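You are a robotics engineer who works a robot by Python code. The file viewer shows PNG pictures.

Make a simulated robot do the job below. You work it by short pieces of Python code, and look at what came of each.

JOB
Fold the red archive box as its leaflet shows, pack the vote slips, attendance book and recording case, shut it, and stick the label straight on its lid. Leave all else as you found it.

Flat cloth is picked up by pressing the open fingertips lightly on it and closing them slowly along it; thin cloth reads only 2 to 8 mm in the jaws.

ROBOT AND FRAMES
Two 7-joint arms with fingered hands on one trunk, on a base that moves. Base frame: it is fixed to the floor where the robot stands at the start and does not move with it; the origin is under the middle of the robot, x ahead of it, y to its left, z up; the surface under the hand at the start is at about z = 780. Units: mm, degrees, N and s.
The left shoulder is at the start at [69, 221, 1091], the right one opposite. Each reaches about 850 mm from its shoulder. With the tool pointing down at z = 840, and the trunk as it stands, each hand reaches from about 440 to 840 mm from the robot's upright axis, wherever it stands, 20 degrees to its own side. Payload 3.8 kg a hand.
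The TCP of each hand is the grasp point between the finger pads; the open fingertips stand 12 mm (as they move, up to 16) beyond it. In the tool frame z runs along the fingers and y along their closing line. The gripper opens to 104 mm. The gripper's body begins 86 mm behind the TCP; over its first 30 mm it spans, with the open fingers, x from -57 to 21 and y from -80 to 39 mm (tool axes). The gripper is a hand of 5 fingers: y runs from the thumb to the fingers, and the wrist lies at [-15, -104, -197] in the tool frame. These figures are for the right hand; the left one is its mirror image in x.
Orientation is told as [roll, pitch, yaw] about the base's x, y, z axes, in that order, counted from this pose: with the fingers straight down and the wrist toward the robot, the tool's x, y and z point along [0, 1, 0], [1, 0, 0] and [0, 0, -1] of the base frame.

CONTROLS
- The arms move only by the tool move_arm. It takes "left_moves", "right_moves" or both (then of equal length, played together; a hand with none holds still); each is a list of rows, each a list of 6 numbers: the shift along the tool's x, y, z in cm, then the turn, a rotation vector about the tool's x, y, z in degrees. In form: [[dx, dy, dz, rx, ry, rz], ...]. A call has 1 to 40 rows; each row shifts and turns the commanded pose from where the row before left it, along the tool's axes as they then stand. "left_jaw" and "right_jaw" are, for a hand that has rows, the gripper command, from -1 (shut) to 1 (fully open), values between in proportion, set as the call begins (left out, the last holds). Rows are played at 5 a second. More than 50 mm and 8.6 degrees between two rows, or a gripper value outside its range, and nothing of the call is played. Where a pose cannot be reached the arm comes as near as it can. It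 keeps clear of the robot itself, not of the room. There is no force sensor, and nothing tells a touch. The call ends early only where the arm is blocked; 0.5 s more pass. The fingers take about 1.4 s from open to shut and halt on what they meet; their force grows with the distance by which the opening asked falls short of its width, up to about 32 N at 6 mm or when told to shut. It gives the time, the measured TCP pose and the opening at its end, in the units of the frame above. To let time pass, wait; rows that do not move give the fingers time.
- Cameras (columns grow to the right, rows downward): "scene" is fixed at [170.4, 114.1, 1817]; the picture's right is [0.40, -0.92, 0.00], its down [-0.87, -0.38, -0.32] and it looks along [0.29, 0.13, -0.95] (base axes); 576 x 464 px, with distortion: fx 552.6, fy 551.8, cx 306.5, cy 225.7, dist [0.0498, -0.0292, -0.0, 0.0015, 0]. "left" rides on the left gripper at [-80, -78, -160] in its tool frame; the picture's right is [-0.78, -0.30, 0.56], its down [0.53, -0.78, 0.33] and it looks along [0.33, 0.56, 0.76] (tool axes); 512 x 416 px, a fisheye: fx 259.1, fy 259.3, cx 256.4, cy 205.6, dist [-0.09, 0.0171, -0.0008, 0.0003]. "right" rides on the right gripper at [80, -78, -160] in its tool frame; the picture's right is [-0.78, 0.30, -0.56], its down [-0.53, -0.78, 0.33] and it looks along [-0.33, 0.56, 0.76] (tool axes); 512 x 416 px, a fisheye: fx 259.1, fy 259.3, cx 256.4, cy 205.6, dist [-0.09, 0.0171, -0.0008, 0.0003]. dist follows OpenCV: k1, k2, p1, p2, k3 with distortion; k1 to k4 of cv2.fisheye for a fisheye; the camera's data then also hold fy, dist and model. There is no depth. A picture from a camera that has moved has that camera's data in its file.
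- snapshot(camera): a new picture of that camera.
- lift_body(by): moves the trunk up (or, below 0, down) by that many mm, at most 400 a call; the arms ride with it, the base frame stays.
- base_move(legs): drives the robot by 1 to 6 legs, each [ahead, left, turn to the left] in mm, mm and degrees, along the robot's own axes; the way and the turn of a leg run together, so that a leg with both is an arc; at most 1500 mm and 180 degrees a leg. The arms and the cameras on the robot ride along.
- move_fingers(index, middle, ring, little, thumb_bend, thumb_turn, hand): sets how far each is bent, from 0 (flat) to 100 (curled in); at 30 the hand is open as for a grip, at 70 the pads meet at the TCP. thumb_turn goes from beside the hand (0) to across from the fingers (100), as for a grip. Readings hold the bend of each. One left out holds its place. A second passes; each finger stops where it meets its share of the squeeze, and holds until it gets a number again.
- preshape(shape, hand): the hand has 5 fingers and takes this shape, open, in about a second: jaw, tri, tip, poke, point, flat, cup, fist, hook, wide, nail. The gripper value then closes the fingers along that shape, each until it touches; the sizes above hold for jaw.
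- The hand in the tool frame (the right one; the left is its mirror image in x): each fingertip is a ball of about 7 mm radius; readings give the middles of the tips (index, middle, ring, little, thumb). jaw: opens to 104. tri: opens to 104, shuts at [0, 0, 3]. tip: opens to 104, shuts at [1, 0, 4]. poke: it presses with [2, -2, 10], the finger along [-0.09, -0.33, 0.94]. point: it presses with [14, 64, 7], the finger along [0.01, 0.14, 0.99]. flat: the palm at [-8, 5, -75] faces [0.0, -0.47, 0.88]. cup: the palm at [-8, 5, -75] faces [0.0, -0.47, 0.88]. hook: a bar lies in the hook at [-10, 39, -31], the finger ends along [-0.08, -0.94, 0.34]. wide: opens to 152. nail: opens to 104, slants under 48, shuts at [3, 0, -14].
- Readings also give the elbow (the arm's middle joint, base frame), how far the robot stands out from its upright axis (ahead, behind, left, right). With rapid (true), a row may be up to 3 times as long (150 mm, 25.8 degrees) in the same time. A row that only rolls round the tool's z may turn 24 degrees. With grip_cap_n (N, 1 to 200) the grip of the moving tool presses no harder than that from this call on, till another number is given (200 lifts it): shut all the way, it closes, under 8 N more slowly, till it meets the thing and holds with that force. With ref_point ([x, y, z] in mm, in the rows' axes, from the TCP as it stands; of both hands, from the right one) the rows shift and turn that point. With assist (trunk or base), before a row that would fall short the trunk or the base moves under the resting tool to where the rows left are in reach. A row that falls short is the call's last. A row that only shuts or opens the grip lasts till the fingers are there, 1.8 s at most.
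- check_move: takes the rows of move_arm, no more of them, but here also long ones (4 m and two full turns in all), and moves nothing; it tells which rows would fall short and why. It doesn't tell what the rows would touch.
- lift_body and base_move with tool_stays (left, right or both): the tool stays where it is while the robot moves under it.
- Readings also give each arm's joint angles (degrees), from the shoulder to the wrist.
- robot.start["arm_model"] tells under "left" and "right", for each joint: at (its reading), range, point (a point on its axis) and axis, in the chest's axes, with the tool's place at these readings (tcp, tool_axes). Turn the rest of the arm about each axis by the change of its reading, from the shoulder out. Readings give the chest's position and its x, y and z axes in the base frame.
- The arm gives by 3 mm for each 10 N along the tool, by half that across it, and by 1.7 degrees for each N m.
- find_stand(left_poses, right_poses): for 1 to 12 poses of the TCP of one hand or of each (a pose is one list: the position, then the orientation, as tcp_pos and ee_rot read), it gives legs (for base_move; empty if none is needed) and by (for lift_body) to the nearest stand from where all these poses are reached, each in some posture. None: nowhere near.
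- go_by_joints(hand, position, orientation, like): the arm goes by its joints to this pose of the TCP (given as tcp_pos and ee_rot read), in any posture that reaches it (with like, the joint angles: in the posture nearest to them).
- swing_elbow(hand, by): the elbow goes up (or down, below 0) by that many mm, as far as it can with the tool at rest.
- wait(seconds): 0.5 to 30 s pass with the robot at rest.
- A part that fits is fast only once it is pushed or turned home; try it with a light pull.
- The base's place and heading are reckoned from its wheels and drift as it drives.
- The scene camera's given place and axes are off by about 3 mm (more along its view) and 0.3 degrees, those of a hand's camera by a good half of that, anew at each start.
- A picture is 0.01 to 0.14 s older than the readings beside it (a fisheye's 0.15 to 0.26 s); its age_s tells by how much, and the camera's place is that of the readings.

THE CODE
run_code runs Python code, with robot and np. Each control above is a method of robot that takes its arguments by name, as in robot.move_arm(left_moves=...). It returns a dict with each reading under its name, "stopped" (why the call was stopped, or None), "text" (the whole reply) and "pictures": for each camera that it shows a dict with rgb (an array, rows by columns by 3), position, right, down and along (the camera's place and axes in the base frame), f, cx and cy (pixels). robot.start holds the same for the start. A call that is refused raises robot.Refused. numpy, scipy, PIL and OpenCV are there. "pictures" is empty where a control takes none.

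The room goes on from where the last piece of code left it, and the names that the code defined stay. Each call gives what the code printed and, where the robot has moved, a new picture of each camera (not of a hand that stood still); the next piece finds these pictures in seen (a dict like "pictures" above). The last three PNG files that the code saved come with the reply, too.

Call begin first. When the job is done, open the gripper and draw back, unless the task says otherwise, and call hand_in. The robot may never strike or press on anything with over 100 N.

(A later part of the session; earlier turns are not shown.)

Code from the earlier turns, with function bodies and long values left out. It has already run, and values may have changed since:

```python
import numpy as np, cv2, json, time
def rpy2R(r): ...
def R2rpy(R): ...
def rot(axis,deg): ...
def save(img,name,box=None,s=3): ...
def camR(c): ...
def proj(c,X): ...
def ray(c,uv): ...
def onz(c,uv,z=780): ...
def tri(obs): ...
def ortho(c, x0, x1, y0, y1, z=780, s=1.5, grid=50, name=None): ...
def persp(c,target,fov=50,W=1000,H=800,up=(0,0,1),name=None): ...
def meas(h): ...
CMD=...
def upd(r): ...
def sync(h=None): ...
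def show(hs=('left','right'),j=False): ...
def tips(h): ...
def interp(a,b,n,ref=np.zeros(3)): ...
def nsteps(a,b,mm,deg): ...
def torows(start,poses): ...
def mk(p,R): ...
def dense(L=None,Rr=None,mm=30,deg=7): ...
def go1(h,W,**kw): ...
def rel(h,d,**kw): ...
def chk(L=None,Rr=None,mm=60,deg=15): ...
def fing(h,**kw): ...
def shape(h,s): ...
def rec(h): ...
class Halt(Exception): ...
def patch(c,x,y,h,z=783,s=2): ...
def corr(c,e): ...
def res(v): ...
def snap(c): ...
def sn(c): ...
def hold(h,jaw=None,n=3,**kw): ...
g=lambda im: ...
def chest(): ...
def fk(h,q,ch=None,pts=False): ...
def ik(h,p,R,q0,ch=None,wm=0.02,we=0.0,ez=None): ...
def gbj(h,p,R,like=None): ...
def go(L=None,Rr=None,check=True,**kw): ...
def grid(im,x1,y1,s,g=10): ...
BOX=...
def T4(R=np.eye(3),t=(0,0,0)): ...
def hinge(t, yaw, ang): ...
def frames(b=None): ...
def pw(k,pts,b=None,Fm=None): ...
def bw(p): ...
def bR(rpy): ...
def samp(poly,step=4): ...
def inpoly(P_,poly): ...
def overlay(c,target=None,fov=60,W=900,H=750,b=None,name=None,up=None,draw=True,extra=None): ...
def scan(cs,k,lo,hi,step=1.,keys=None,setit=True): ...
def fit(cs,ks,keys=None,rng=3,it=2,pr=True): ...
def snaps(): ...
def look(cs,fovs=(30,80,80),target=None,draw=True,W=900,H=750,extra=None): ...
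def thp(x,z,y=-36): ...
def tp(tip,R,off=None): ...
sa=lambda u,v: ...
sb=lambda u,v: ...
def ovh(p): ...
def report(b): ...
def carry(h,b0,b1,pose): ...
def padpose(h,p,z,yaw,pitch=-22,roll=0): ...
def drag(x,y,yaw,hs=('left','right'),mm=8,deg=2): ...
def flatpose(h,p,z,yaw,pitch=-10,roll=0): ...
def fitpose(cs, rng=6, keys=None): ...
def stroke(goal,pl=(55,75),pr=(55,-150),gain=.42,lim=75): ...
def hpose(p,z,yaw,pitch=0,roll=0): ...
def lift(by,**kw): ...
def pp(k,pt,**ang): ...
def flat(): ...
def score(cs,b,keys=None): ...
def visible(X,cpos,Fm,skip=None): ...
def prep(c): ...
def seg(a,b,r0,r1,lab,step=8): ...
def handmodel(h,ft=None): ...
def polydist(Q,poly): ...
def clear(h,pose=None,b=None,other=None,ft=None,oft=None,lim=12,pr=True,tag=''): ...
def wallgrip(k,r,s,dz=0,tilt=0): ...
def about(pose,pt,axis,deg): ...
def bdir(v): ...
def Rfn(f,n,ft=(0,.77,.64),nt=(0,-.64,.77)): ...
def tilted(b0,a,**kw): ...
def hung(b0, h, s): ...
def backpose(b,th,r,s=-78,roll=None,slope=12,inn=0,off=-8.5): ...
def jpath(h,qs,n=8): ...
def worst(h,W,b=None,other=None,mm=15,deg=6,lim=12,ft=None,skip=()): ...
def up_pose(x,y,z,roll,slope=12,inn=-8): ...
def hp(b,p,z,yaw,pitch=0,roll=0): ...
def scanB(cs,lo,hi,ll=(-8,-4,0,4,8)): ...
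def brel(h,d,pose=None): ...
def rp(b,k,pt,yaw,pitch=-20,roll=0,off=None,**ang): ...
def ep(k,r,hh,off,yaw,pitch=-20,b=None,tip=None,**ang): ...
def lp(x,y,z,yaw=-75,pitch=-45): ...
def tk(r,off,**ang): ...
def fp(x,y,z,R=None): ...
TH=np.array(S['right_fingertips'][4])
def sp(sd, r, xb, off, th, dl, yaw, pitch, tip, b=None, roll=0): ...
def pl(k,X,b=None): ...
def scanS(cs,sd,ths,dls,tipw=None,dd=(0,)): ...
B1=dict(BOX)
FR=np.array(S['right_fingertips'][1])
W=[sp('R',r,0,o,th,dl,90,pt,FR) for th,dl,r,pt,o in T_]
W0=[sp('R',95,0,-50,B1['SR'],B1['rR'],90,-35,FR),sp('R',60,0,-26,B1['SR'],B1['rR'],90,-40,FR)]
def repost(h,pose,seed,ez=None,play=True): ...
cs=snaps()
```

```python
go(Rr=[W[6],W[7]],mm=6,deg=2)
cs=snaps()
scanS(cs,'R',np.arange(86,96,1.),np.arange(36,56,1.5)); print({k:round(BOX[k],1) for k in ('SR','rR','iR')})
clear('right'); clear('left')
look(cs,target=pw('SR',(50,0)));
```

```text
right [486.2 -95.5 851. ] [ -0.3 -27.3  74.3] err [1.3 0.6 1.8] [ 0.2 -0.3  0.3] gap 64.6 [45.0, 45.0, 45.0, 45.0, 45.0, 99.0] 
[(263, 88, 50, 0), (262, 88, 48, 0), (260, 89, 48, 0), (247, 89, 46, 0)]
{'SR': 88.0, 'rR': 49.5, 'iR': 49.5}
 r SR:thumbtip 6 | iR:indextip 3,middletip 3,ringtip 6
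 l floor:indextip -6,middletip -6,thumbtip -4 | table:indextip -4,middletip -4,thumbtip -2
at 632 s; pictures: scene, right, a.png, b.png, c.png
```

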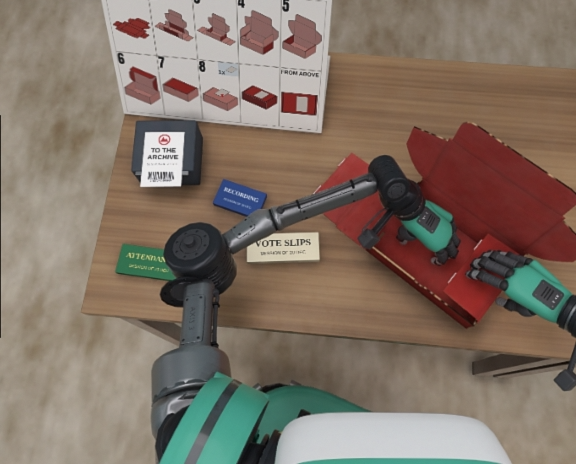

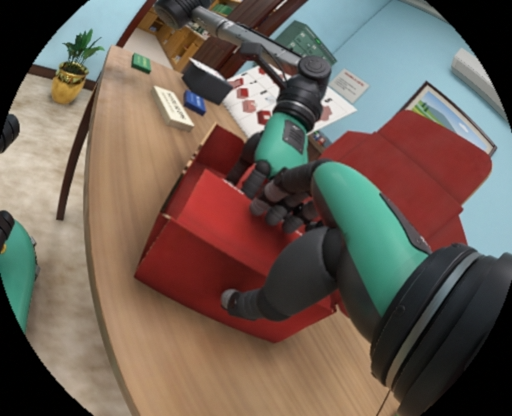

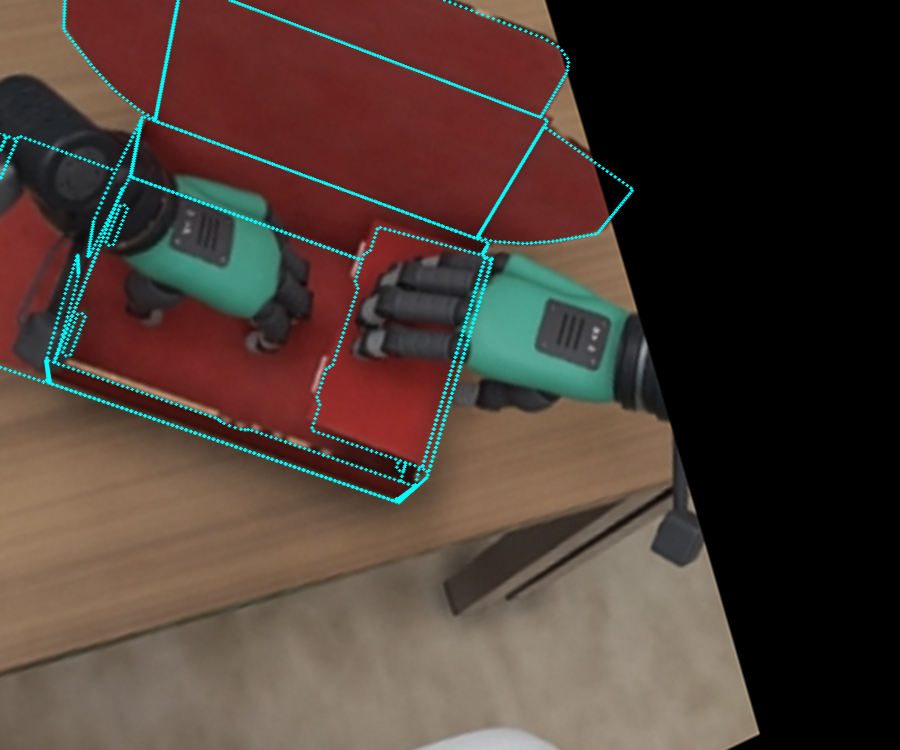

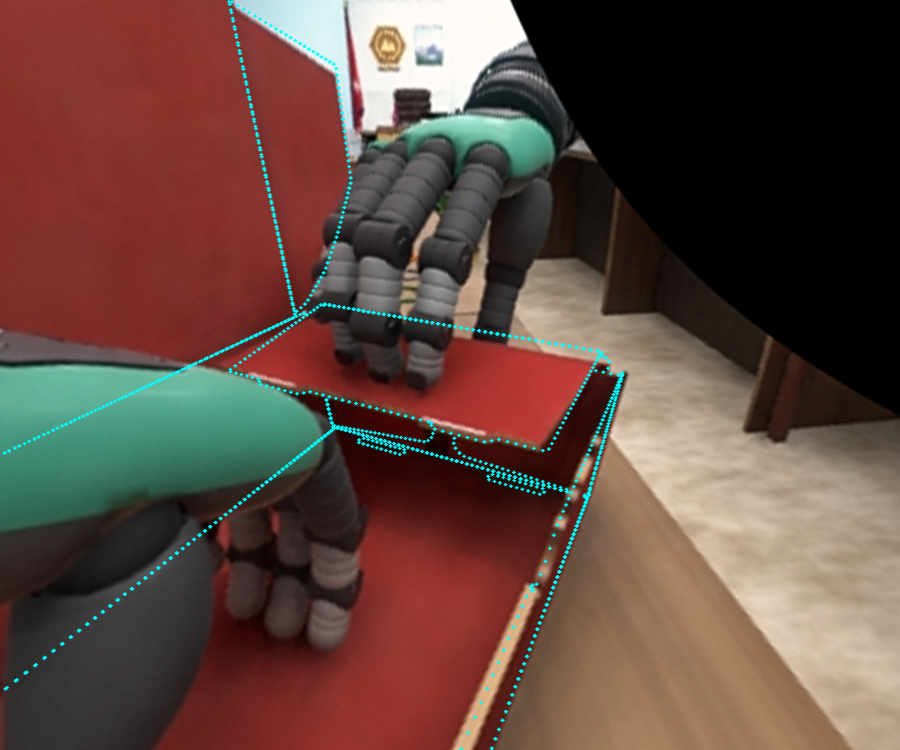

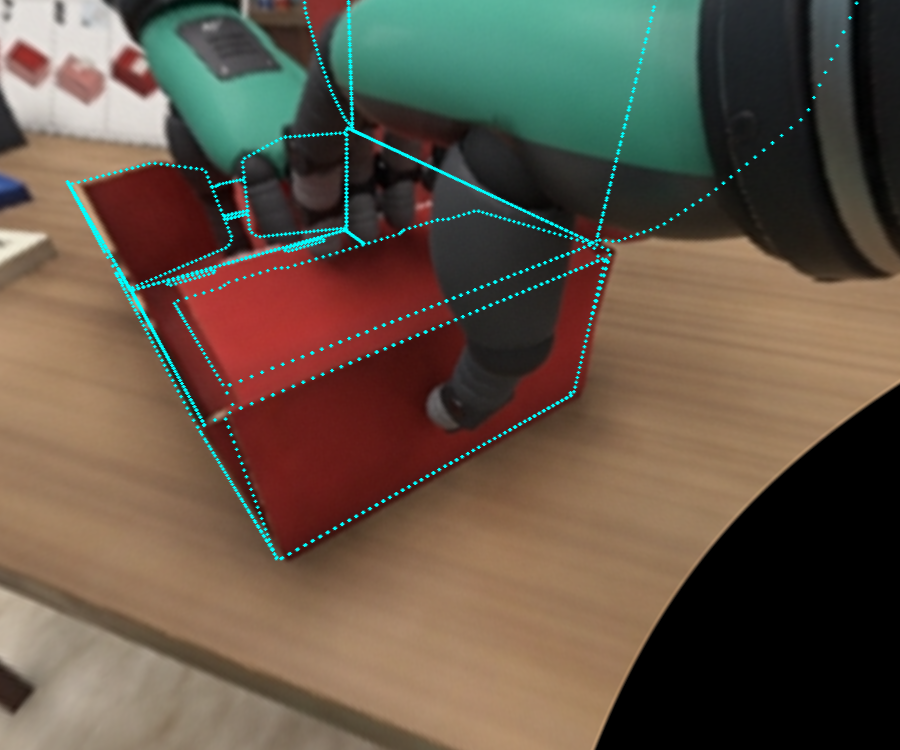

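```python
def jawtips(h,j):
    t=(j+1)/2
    op=np.array([[6,59,3],[-11,59,4],[-28,60,0],[-43,57,-19],[0,-60,2.]]); sh=np.array([[6,7,4],[-11,7,4],[-27,8,0],[-42,10,-12],[0,-8,3.]])
    ft=sh+(op-sh)*t
    return ft*(np.array([-1,1,1]) if h=='left' else 1)
def squeeze_pose(sd,al,r,ht,ut=-9,off=8.2,xb=0,b=None):
    b=b or BOX; h='right' if sd=='R' else 'left'; g=-1 if sd=='R' else 1
    a=np.radians(al); e=np.array([7*np.sin(a/2),74+7*np.cos(a/2)])
    f=e+r*np.array([np.sin(a),np.cos(a)])+off*np.array([-np.cos(a),np.sin(a)]); t=np.array([ut,ht])
    gap=np.linalg.norm(f-t); pitch=-np.degrees(np.arctan2(f[1]-t[1],f[0]-t[0])); j=(gap-15)/104*2-1
    R=rot([0,0,1],b['yaw'])@rpy2R([0,pitch,-90*g])
    ft=jawtips(h,j); X=pw('floor',(xb,g*(117.5-f[0]),f[1]),b)
    return (X-R@ft[1],R),j,gap,pitch,ft
BOX.update(SR=90,rR=47,iR=47)
print(pl('floor',tips('right')))
steps=[(102,50,42,-11),(110,50,40,-9.5),(118,50,41,-9),(126,50,42,-9),(134,50,42,-9),(142,50,41,-9),(150,50,38,-9),(158,50,35,-9),(166,50,31,-9),(174,50,29,-9),(180,50,28,-8.5)]
SQ=[]
for al,r,ht,ut in steps:
    P_,j,gap,pitch,ft=squeeze_pose('R',al,r,ht,ut); SQ.append((P_,j))
    print(al,P_[0],round(j,2),round(gap),round(pitch)); clear('right',P_,{**BOX,'rR':al/2,'iR':al/2},ft=ft,lim=10)
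r=chk(Rr=[s[0] for s in SQ])
```

```text
[[ -15.5  -58.7   85.5]
 [   1.2  -59.3   85.6]
 [  17.7  -61.1   89.1]
 [  33.5  -64.4  101.3]
 [  -9.1 -131.8   48.5]]
102 [484.5 -94.5 843.5] 0.16 75 -27
 r SR:thumbtip 4 | iR:indextip 0,middletip 0,ringtip 4
110 [484.7 -93.8 838.9] 0.08 71 -24
 r eFR:thumbtip 9 | SR:thumbtip 2 | iR:indextip 0,middletip 0,ringtip 4
118 [484.6 -93.9 835.8] -0.02 66 -18
 r eFR:thumbtip 8 | SR:thumbtip 1 | iR:indextip 0,middletip 0,ringtip 4
126 [484.4 -94.7 832.9] -0.1 62 -12
 r eFR:thumbtip 8 | SR:thumbtip 1 | iR:indextip 0,middletip 0,ringtip 3
134 [484.  -95.9 829.7] -0.18 57 -6
 r eFR:thumbtip 8 | SR:thumbtip 1 | iR:indextip 0,middletip 0,ringtip 3
142 [483.5 -97.6 826.2] -0.27 53 -1
 r eFR:thumbtip 7 | SR:thumbtip 1 | iR:indextip 0,middletip 0,ringtip 3
150 [482.9 -99.9 822. ] -0.37 48 2
 r eFR:thumbtip 7 | SR:thumbtip 1 | iR:indextip 0,middletip 0,ringtip 3
158 [ 482.2 -102.4  818.2] -0.47 42 4
 r eFR:thumbtip 7 | SR:thumbtip 1 | iR:indextip 0,middletip 0,ringtip 3
166 [ 481.3 -105.4  814.3] -0.59 36 4
 r eFR:thumbtip 7 | SR:thumbtip 1 | iR:indextip 0,middletip 0,ringtip 2
174 [ 480.4 -108.4  811.9] -0.72 30 7
 r eFR:indextip 6,middletip 7,thumbtip 7 | eBR:middletip 8,ringtip 8 | SR:thumbtip 1 | iR:indextip 0,middletip 0,ringtip 2
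180 [ 479.8 -110.5  810.6] -0.83 24 10
 r eFR:indextip 1,middletip 3,index 7 | eBR:middletip 3,ringtip 3,littletip 7 | SR:thumbtip 0,indextip 7,middletip 7 | iR:indextip 0,middletip 0,ringtip 2
11 every row is in reach
right fingertips at the last pose, as now bent (base frame): [[486.0, -71.0, 801.0], [501.0, -76.0, 801.0], [518.0, -80.0, 805.0], [534.0, -80.0, 816.0], [470.0, -149.0, 815.0]]
at 632 s; pictures: scene
```

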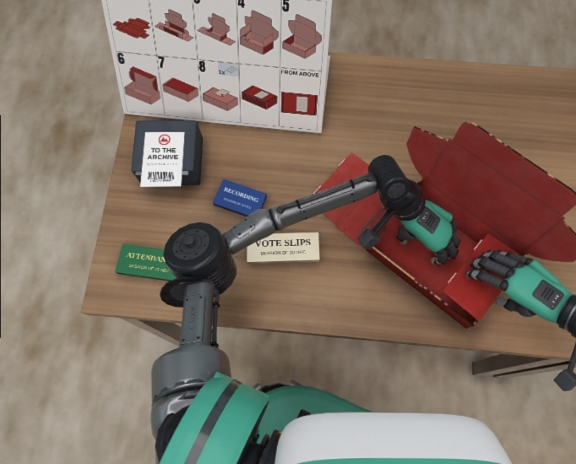

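```python
for P_,j in SQ[:5]:
    go(Rr=[P_],rj=float(j),mm=5,deg=3,check=False)
print(pl('floor',tips('right')))
cs=snaps()
scanS(cs,'R',np.arange(84,96,1.),np.arange(55,76,1.5)); print({k:round(BOX[k],1) for k in ('SR','rR','iR')})
look(cs,target=pw('SR',(50,0)));
```

```text
right [487.1 -94.2 845.9] [ -0.2 -26.9  74.1] err [2.6 0.3 2.4] [-0.1 -0.2  0.1] gap 59.8 [47.0, 47.0, 47.0, 47.0, 47.0, 100.0] 
right [486.  -95.  842.5] [ -0.4 -24.   74.2] err [ 1.3 -1.2  3.6] [ 0.1 -0.4  0.1] gap 55.2 [49.0, 47.0, 52.0, 52.0, 51.0, 100.0] 
right [486.4 -95.  839. ] [ -0.5 -18.   74.1] err [ 1.8 -1.1  3.2] [-0.1 -0.5  0. ] gap 51.7 [50.0, 49.0, 52.0, 52.0, 52.0, 100.0] 
right [485.8 -96.6 836.3] [ -0.5 -11.9  73.8] err [ 1.4 -1.9  3.4] [ 0.2 -0.6 -0.2] gap 47.6 [52.0, 51.0, 54.0, 54.0, 52.0, 100.0] 
right [483.6 -99.3 832.7] [-0.2 -5.8 73.9] err [-0.4 -3.4  3. ] [-0.2 -0.2 -0. ] gap 40.6 [55.0, 55.0, 57.0, 58.0, 54.0, 100.0] 
[[ -15.7  -75.1   50.5]
 [   0.8  -73.6   50.4]
 [  16.5  -77.1   54.6]
 [  33.   -76.7   66.5]
 [ -11.3 -127.3   46. ]]
[(215, 93, 67, 0), (212, 88, 67, 0), (211, 88, 66, 0), (209, 87, 67, 0)]
{'SR': 93.0, 'rR': 67.0, 'iR': 67.0}
at 637 s; pictures: scene, right, a.png, b.png, c.png
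```

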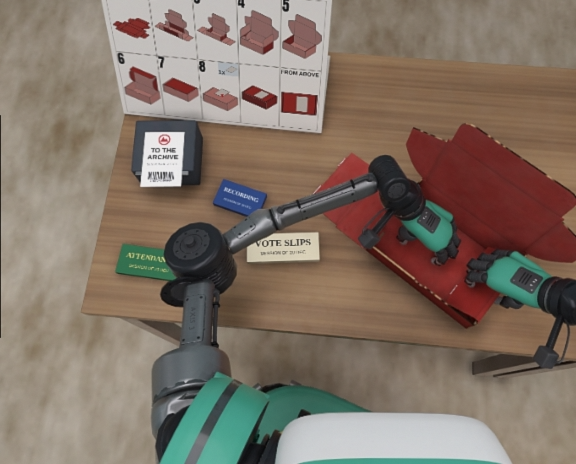

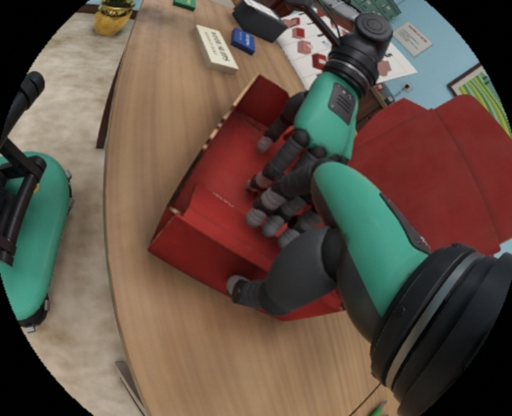

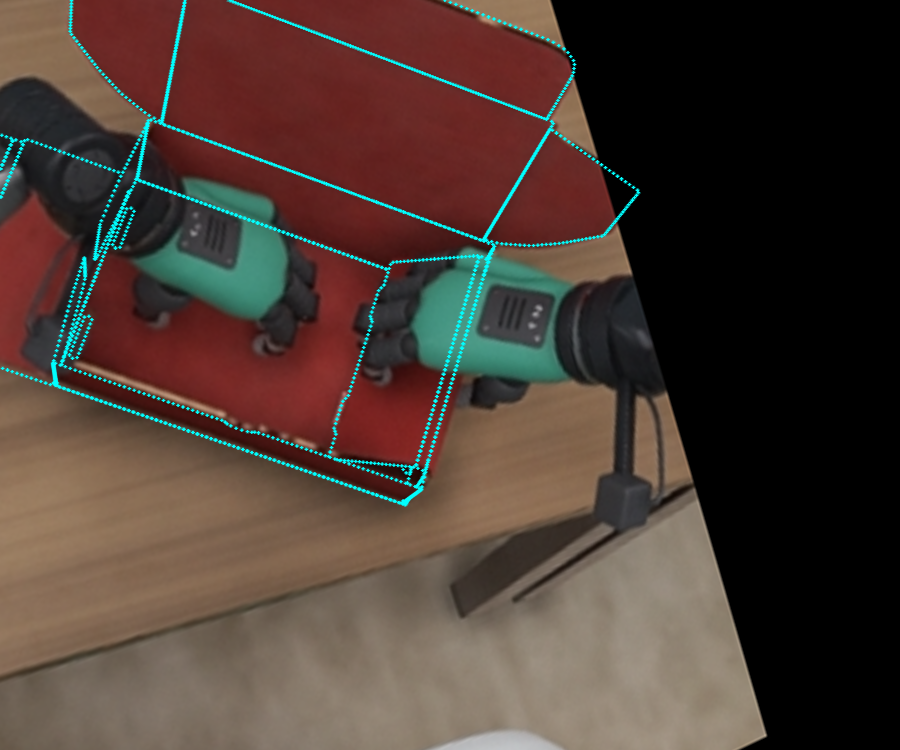

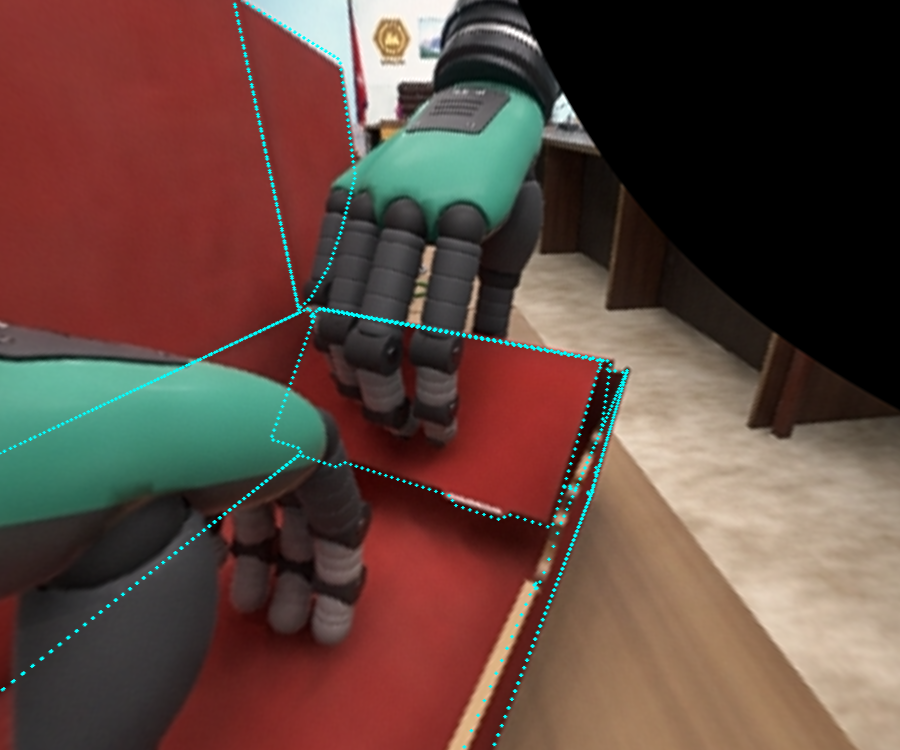

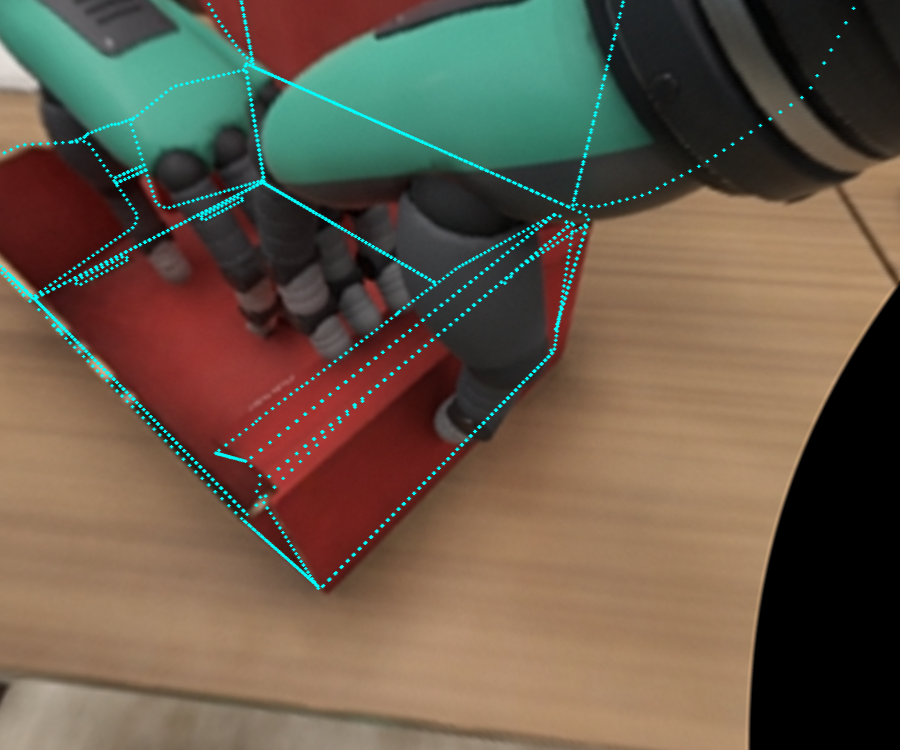

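```python
BOX.update(SR=89)
for al,r,ht,ut in [(142,50,41,-8),(150,50,38,-7.5),(158,50,35,-7.5),(166,50,31,-7.5)]:
    P_,j,gap,pitch,ft=squeeze_pose('R',al,r,ht,ut)
    P_=(P_[0]+[0,0,-2],P_[1])
    go(Rr=[P_],rj=float(j),mm=5,deg=3,check=False)
print(pl('floor',tips('right')))
cs=snaps()
scanS(cs,'R',np.arange(86,93,1.),np.arange(72,92,1.)); print({k:round(BOX[k],1) for k in ('SR','rR','iR')})
look(cs,target=pw('SR',(50,0)),draw=False);
```

```text
right [ 482.7 -100.1  827.8] [-0.4 -0.8 73.7] err [-1.  -2.9  3.6] [-0.3 -0.3 -0.2] gap 36.3 [58.0, 58.0, 60.0, 59.0, 55.0, 100.0] 
right [ 482.9 -105.2  825.7] [-0.3  2.1 73.5] err [-0.2 -6.1  5.7] [-0.5 -0.2 -0.4] gap 29.7 [64.0, 63.0, 63.0, 61.0, 58.0, 100.0] 
right [ 482.3 -104.6  821. ] [-0.4  4.3 73.7] err [-0.1 -2.9  4.8] [-0.3 -0.3 -0.2] gap 27.6 [64.0, 62.0, 64.0, 62.0, 59.0, 100.0] 
right [ 481.3 -107.9  817.1] [-0.6  4.3 73.6] err [-0.2 -3.2  4.8] [-0.  -0.6 -0.3] gap 23.4 [68.0, 66.0, 65.0, 62.0, 62.0, 100.0] 
[[ -14.8  -95.7   33.8]
 [   0.8  -95.4   33.8]
 [  16.8  -95.8   36.2]
 [  33.1  -90.1   47.5]
 [ -10.5 -124.1   37.4]]
[(237, 88, 77, 0), (236, 88, 83, 0), (234, 88, 84, 0), (233, 88, 82, 0)]
{'SR': 88.0, 'rR': 77.0, 'iR': 77.0}
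at 640 s; pictures: scene, right, a.png, b.png, c.png
```

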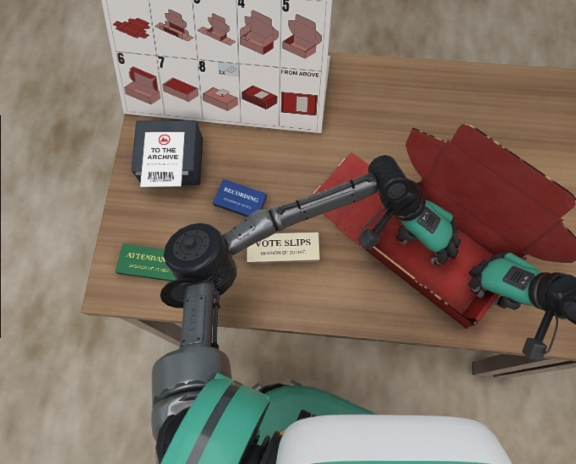

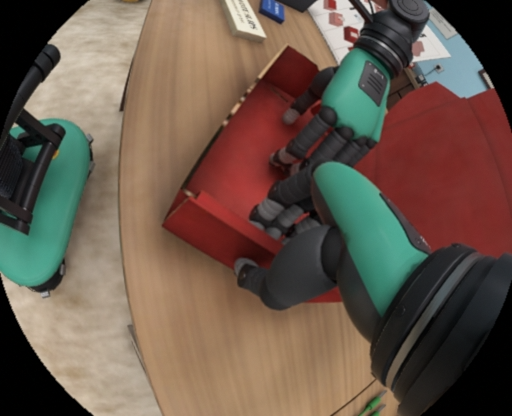

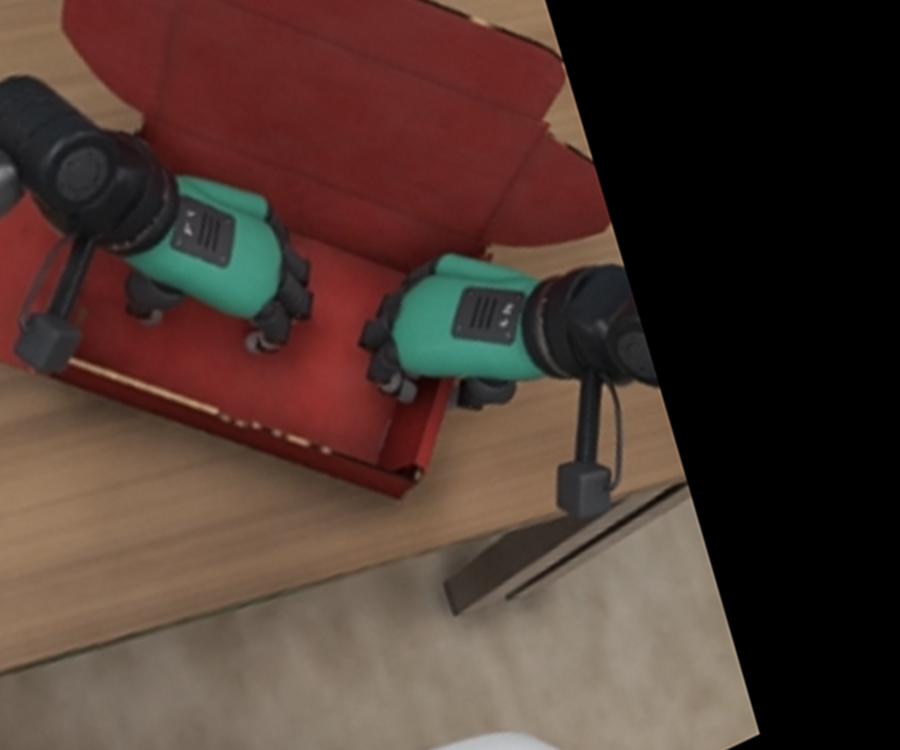

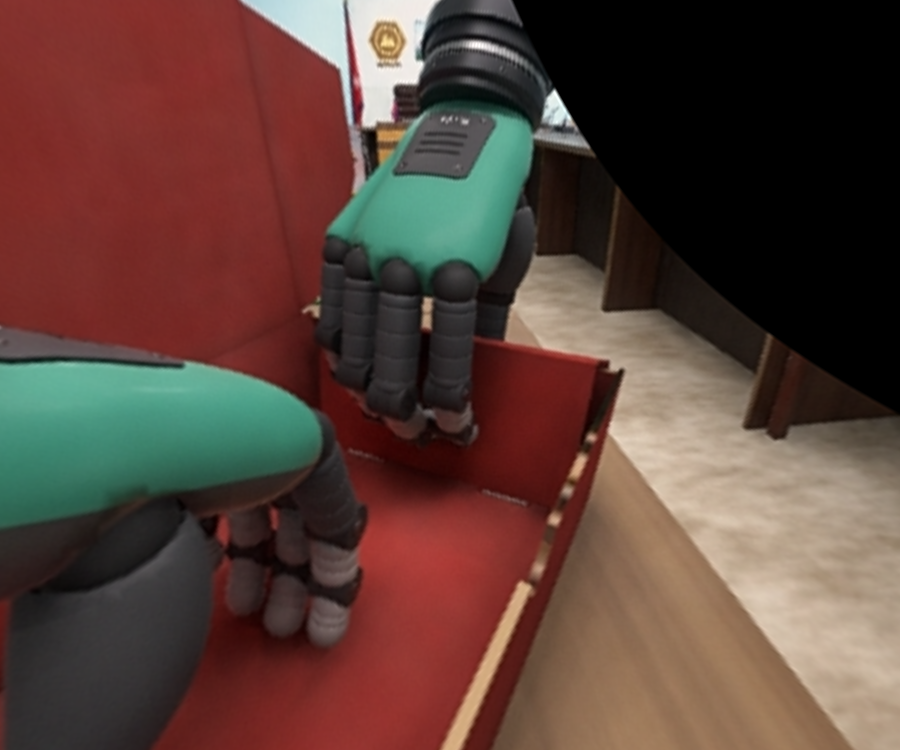

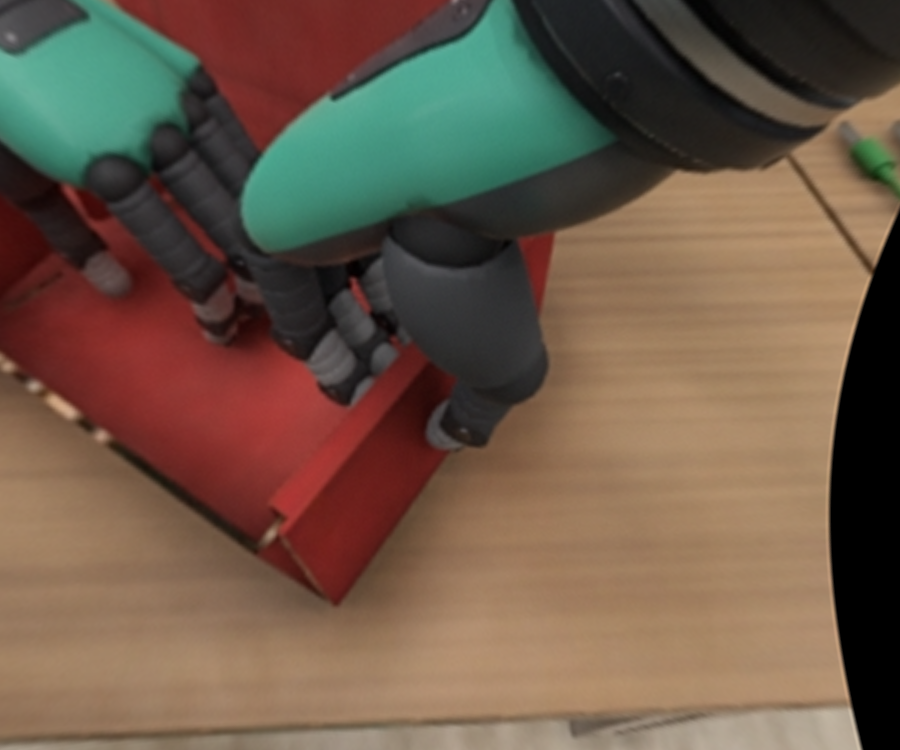

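```python
for al,r,ht,ut in [(173,45,35,-7.5),(180,44,35,-7.5)]:
    P_,j,gap,pitch,ft=squeeze_pose('R',al,r,ht,ut)
    P_=(P_[0],CMD['right'][1])
    go(Rr=[P_],rj=float(j),mm=5,deg=3,check=False)
    print(pl('floor',tips('right')))
hold('right',-0.9); show(['right']); print(pl('floor',tips('right')))
cs=snaps()
look(cs,fovs=(20,50),target=pw('SR',(30,0)),draw=False);
```

```text
right [ 479.9 -109.9  818.5] [-0.3  4.3 73.8] err [-0.8 -2.4  1. ] [ 0.  -0.3 -0.1] gap 14.1 [70.0, 69.0, 68.0, 67.0, 65.0, 100.0] 
[[ -17.3 -102.7   34.8]
 [  -0.2 -101.5   36.1]
 [  16.5 -101.    37.7]
 [  31.   -98.8   49.1]
 [ -11.6 -121.5   38.3]]
right [ 480.1 -111.4  819. ] [-0.2  4.4 73.7] err [ 0.1 -1.6  2. ] [-0.  -0.2 -0.2] gap 10.3 [70.0, 69.0, 68.0, 69.0, 66.0, 100.0] 
[[ -18.6 -103.6   34.9]
 [  -0.3 -104.    35.7]
 [  16.  -102.5   38. ]
 [  33.  -103.2   50. ]
 [ -10.8 -122.5   38. ]]
right [ 479.8 -111.2  819.4] [-0.2  4.3 73.8] err [-0.2 -1.4  2.4] [ 0.1 -0.2 -0.1] gap 9.2 [69.0, 69.0, 68.0, 69.0, 67.0, 100.0] 
[[ -18.4 -104.1   34.7]
 [   0.7 -103.4   35. ]
 [  16.4 -102.9   38.3]
 [  32.6 -103.    50.4]
 [ -11.1 -122.7   38.4]]
at 643 s; pictures: scene, right, a.png, b.png, c.png
```

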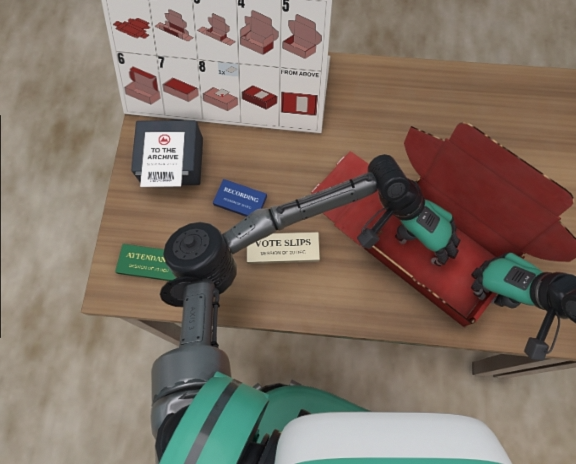

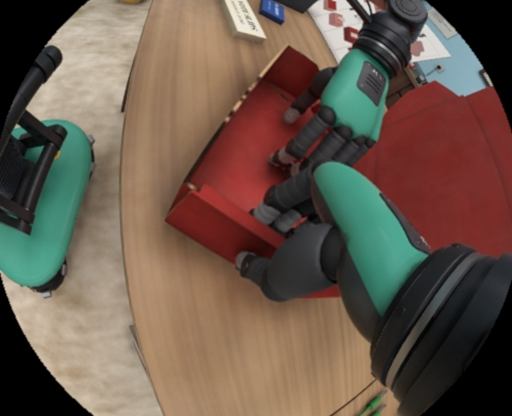

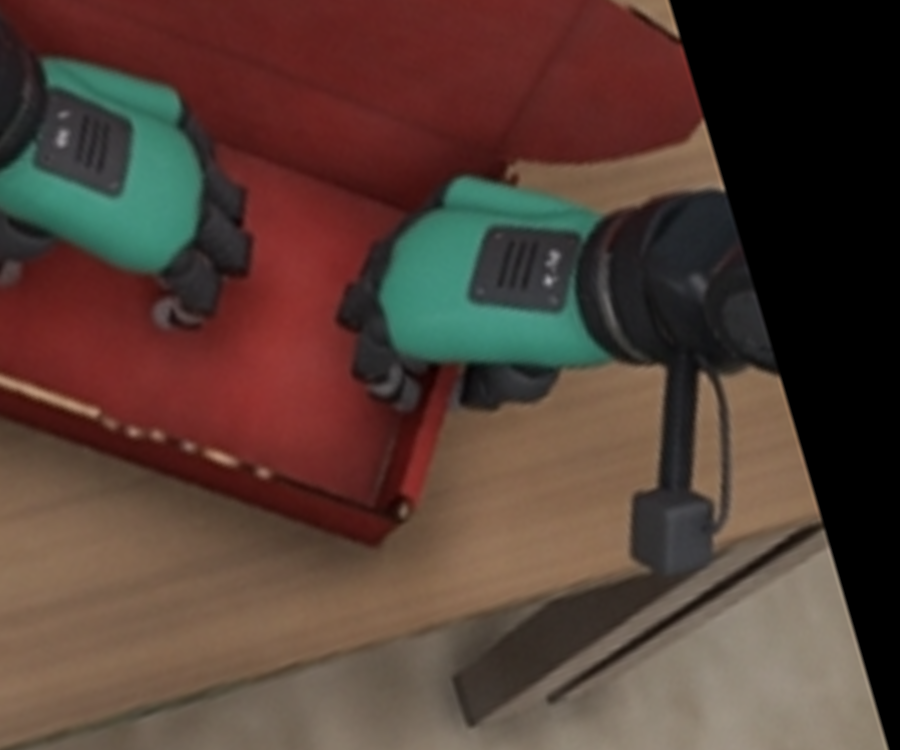

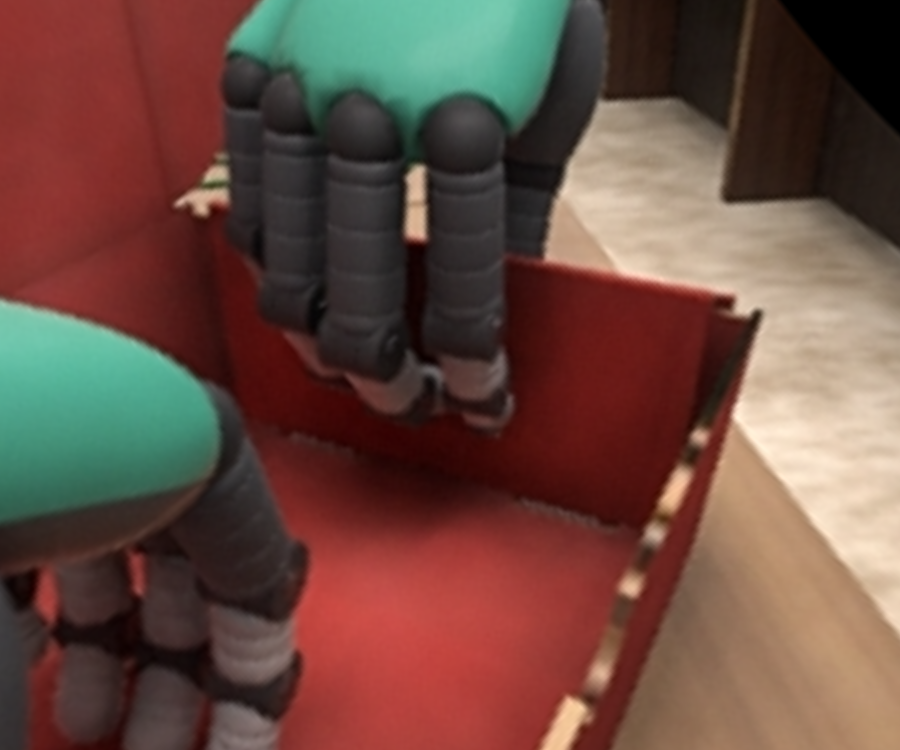

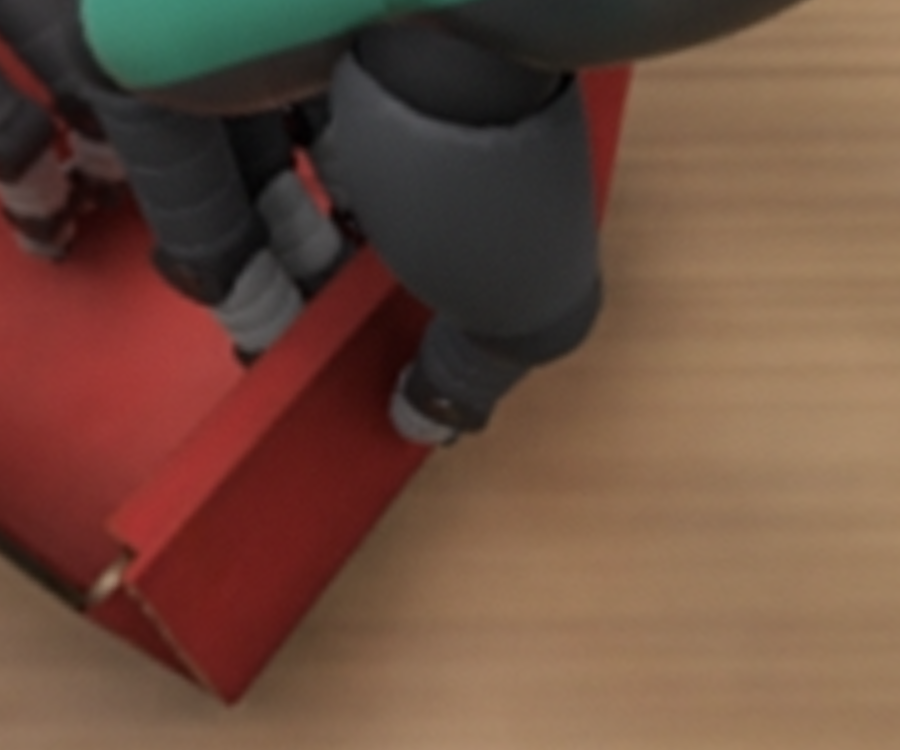

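```python
hold('right',-0.7); show(['right']); hold('right',-0.3); show(['right']); print(pl('floor',tips('right')))
cs=snaps()
look(cs,fovs=(20,50),target=pw('SR',(30,0)),draw=False);
```

```text
right [ 480.5 -109.4  818.2] [-0.1  4.4 73.8] err [0.5 0.4 1.2] [ 0.  -0.1 -0.1] gap 17.7 [66.0, 67.0, 66.0, 67.0, 63.0, 100.0] 
right [ 480.5 -109.4  818.3] [-0.1  4.4 73.8] err [0.5 0.4 1.3] [ 0.  -0.1 -0.1] gap 34.6 [56.0, 56.0, 56.0, 56.0, 57.0, 100.0] 
[[ -16.5  -86.3   31.5]
 [   1.3  -87.2   31.8]
 [  16.5  -85.8   35.7]
 [  32.2  -83.5   47.4]
 [ -10.6 -138.    36.4]]
at 646 s; pictures: scene, right, a.png, b.png, c.png
```

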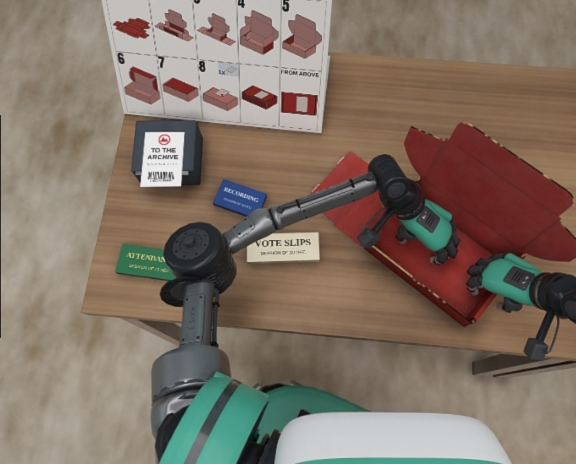

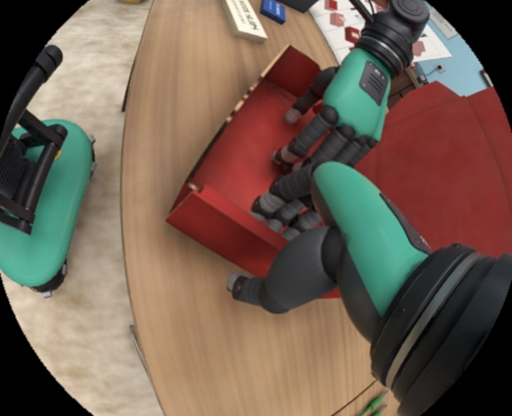

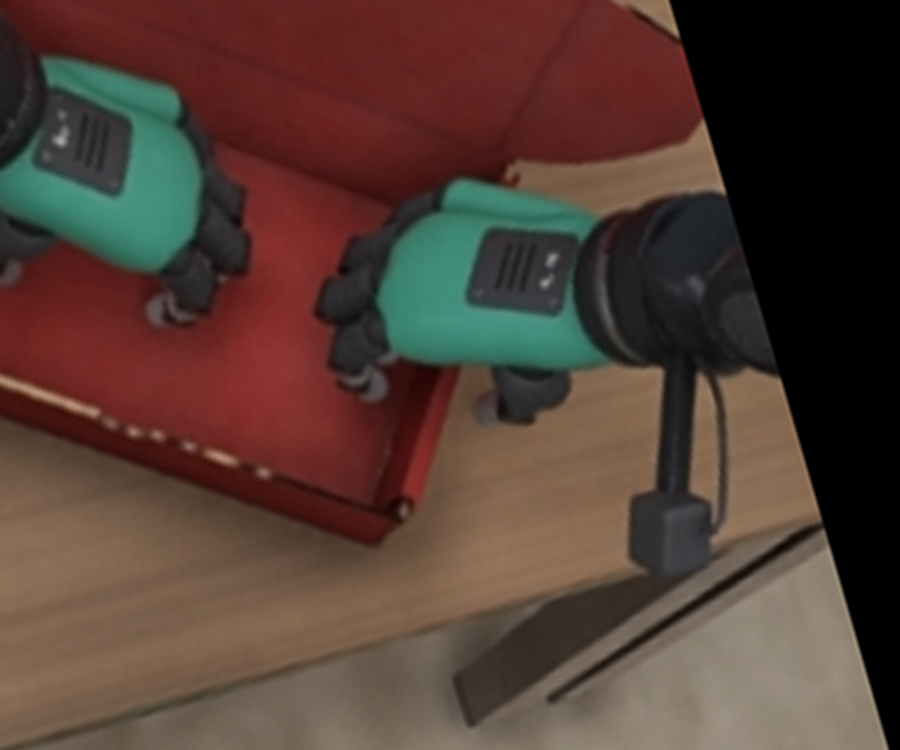

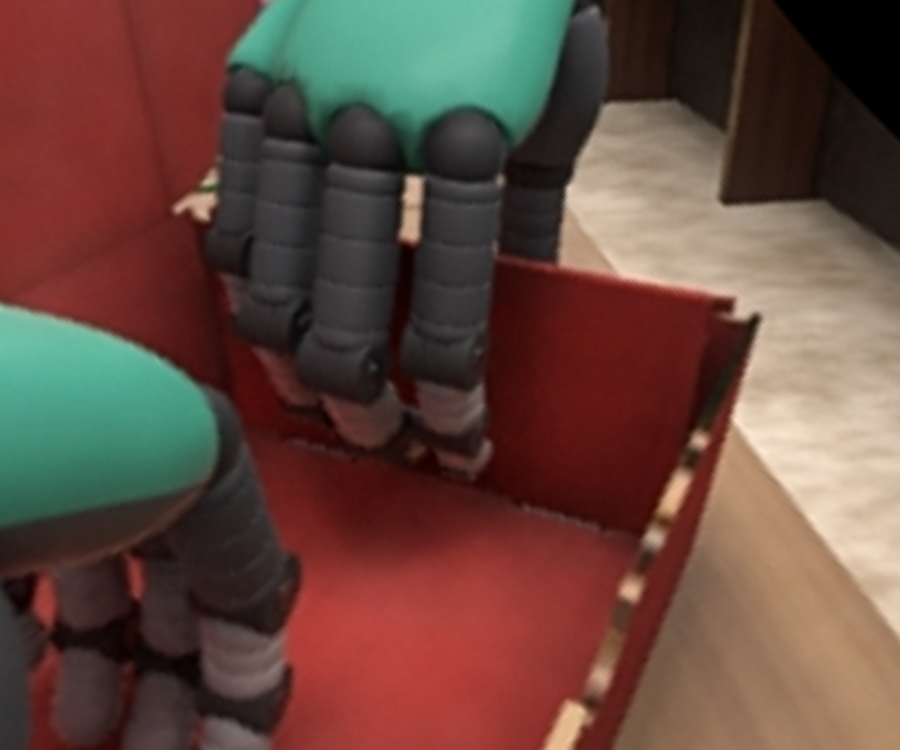

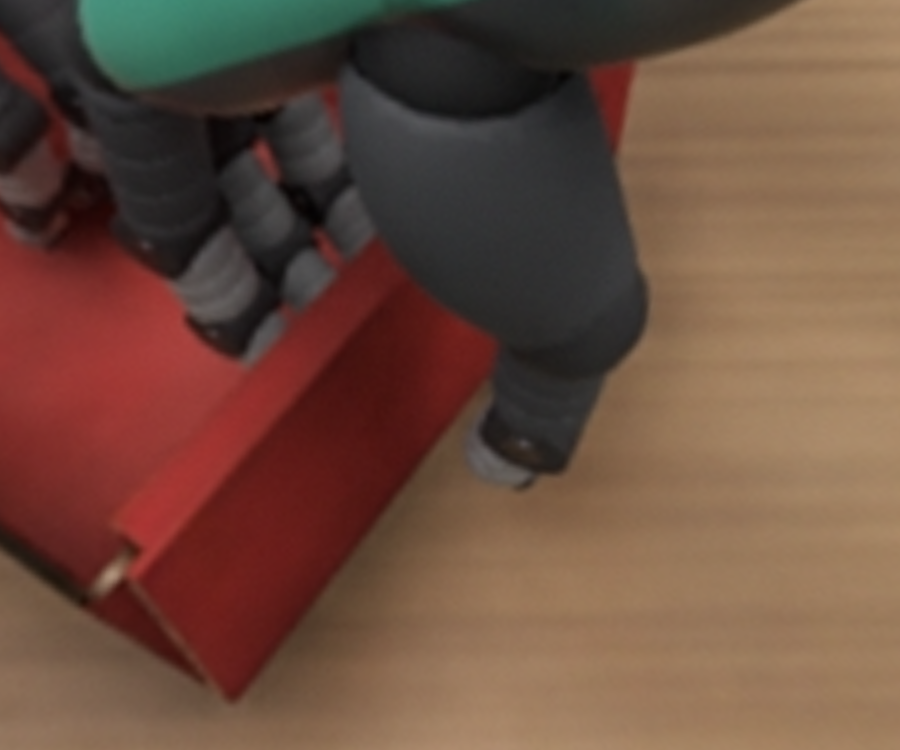

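```python
BOX.update(SR=90,rR=90,iR=90)
WR=list(W); BR=dict(BOX)
for w in WR:
    print(pl('floor',w[0]), R2rpy(rot([0,0,1],-BOX['yaw'])@w[1]))
Lp=(CMD['left'][0]+[0,0,110],CMD['left'][1]); Rp=(CMD['right'][0]+[0,0,80],CMD['right'][1])
worst('left',[Lp]); worst('right',[Rp])
go(L=[(CMD['left'][0]+[0,0,20],CMD['left'][1]),Lp],Rr=[(CMD['right'][0]+[0,0,20],CMD['right'][1]),Rp],mm=20)
show(j=True)
cs=snaps()
fit(cs,['x','y','yaw','F','B','lid','eFL','eBL','SR'])
look(cs,target=pw('floor',(0,0,40)));
```

```text
[ -10.3 -264.8   45.4] [ -0.  -42.   89.9]
[ -10.2 -239.9   74.3] [  0.  -43.   89.9]
[ -10.2 -212.1   92.8] [ -0.  -44.   89.9]
[ -10.2 -172.6  105.4] [ -0.  -45.   89.9]
[ -10.1 -136.7  106.3] [ -0.  -45.   89.9]
[ -10.1 -115.3   99.6] [ -0.  -42.   89.9]
[ -10.1 -102.7   84.6] [  0.  -35.   89.9]
[-10.1 -97.7  68.5] [  0.  -27.   89.9]
left 8 steps; nearest: {'floor': (7, 'middletip', 0), 'table': (10, 'indextip', 0)}
right 6 steps; nearest: {}
left [525.5  36.3 899.3] [  0.1   0.1 -96.6] err [2.3 0.1 2.3] [ 0.1 -0.1 -0.2] gap 53.7 [49.0, 49.0, 49.0, 49.0, 49.0, 100.0] 
right [ 481.7 -110.3  896.4] [ 0.   4.5 73.9] err [ 1.7 -0.5 -0.6] [-0.1  0.  -0. ] gap 34.8 [56.0, 56.0, 56.0, 56.0, 57.0, 100.0] 
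left [525.5  36.3 899.3] [  0.1   0.1 -96.6] err [2.3 0.1 2.3] [ 0.1 -0.1 -0.2] gap 53.7 [49.0, 49.0, 49.0, 49.0, 49.0, 100.0] [85.0, 33.3, -64.0, 87.8, 101.1, -79.4, -46.4]
right [ 481.7 -110.3  896.4] [ 0.   4.5 73.9] err [ 1.7 -0.5 -0.6] [-0.1  0.  -0. ] gap 34.8 [56.0, 56.0, 56.0, 56.0, 57.0, 100.0] [61.7, 41.9, -37.6, 111.0, 80.4, -89.0, -21.2]
{'x': 523.9, 'y': -3.0, 'yaw': -16.7, 'F': 85.5, 'B': 83.9, 'lid': 1.4, 'eFL': 82.8, 'eBL': 85.1, 'SR': 88.9} 1346
at 648 s; pictures: scene, right, left, a.png, b.png, c.png
```

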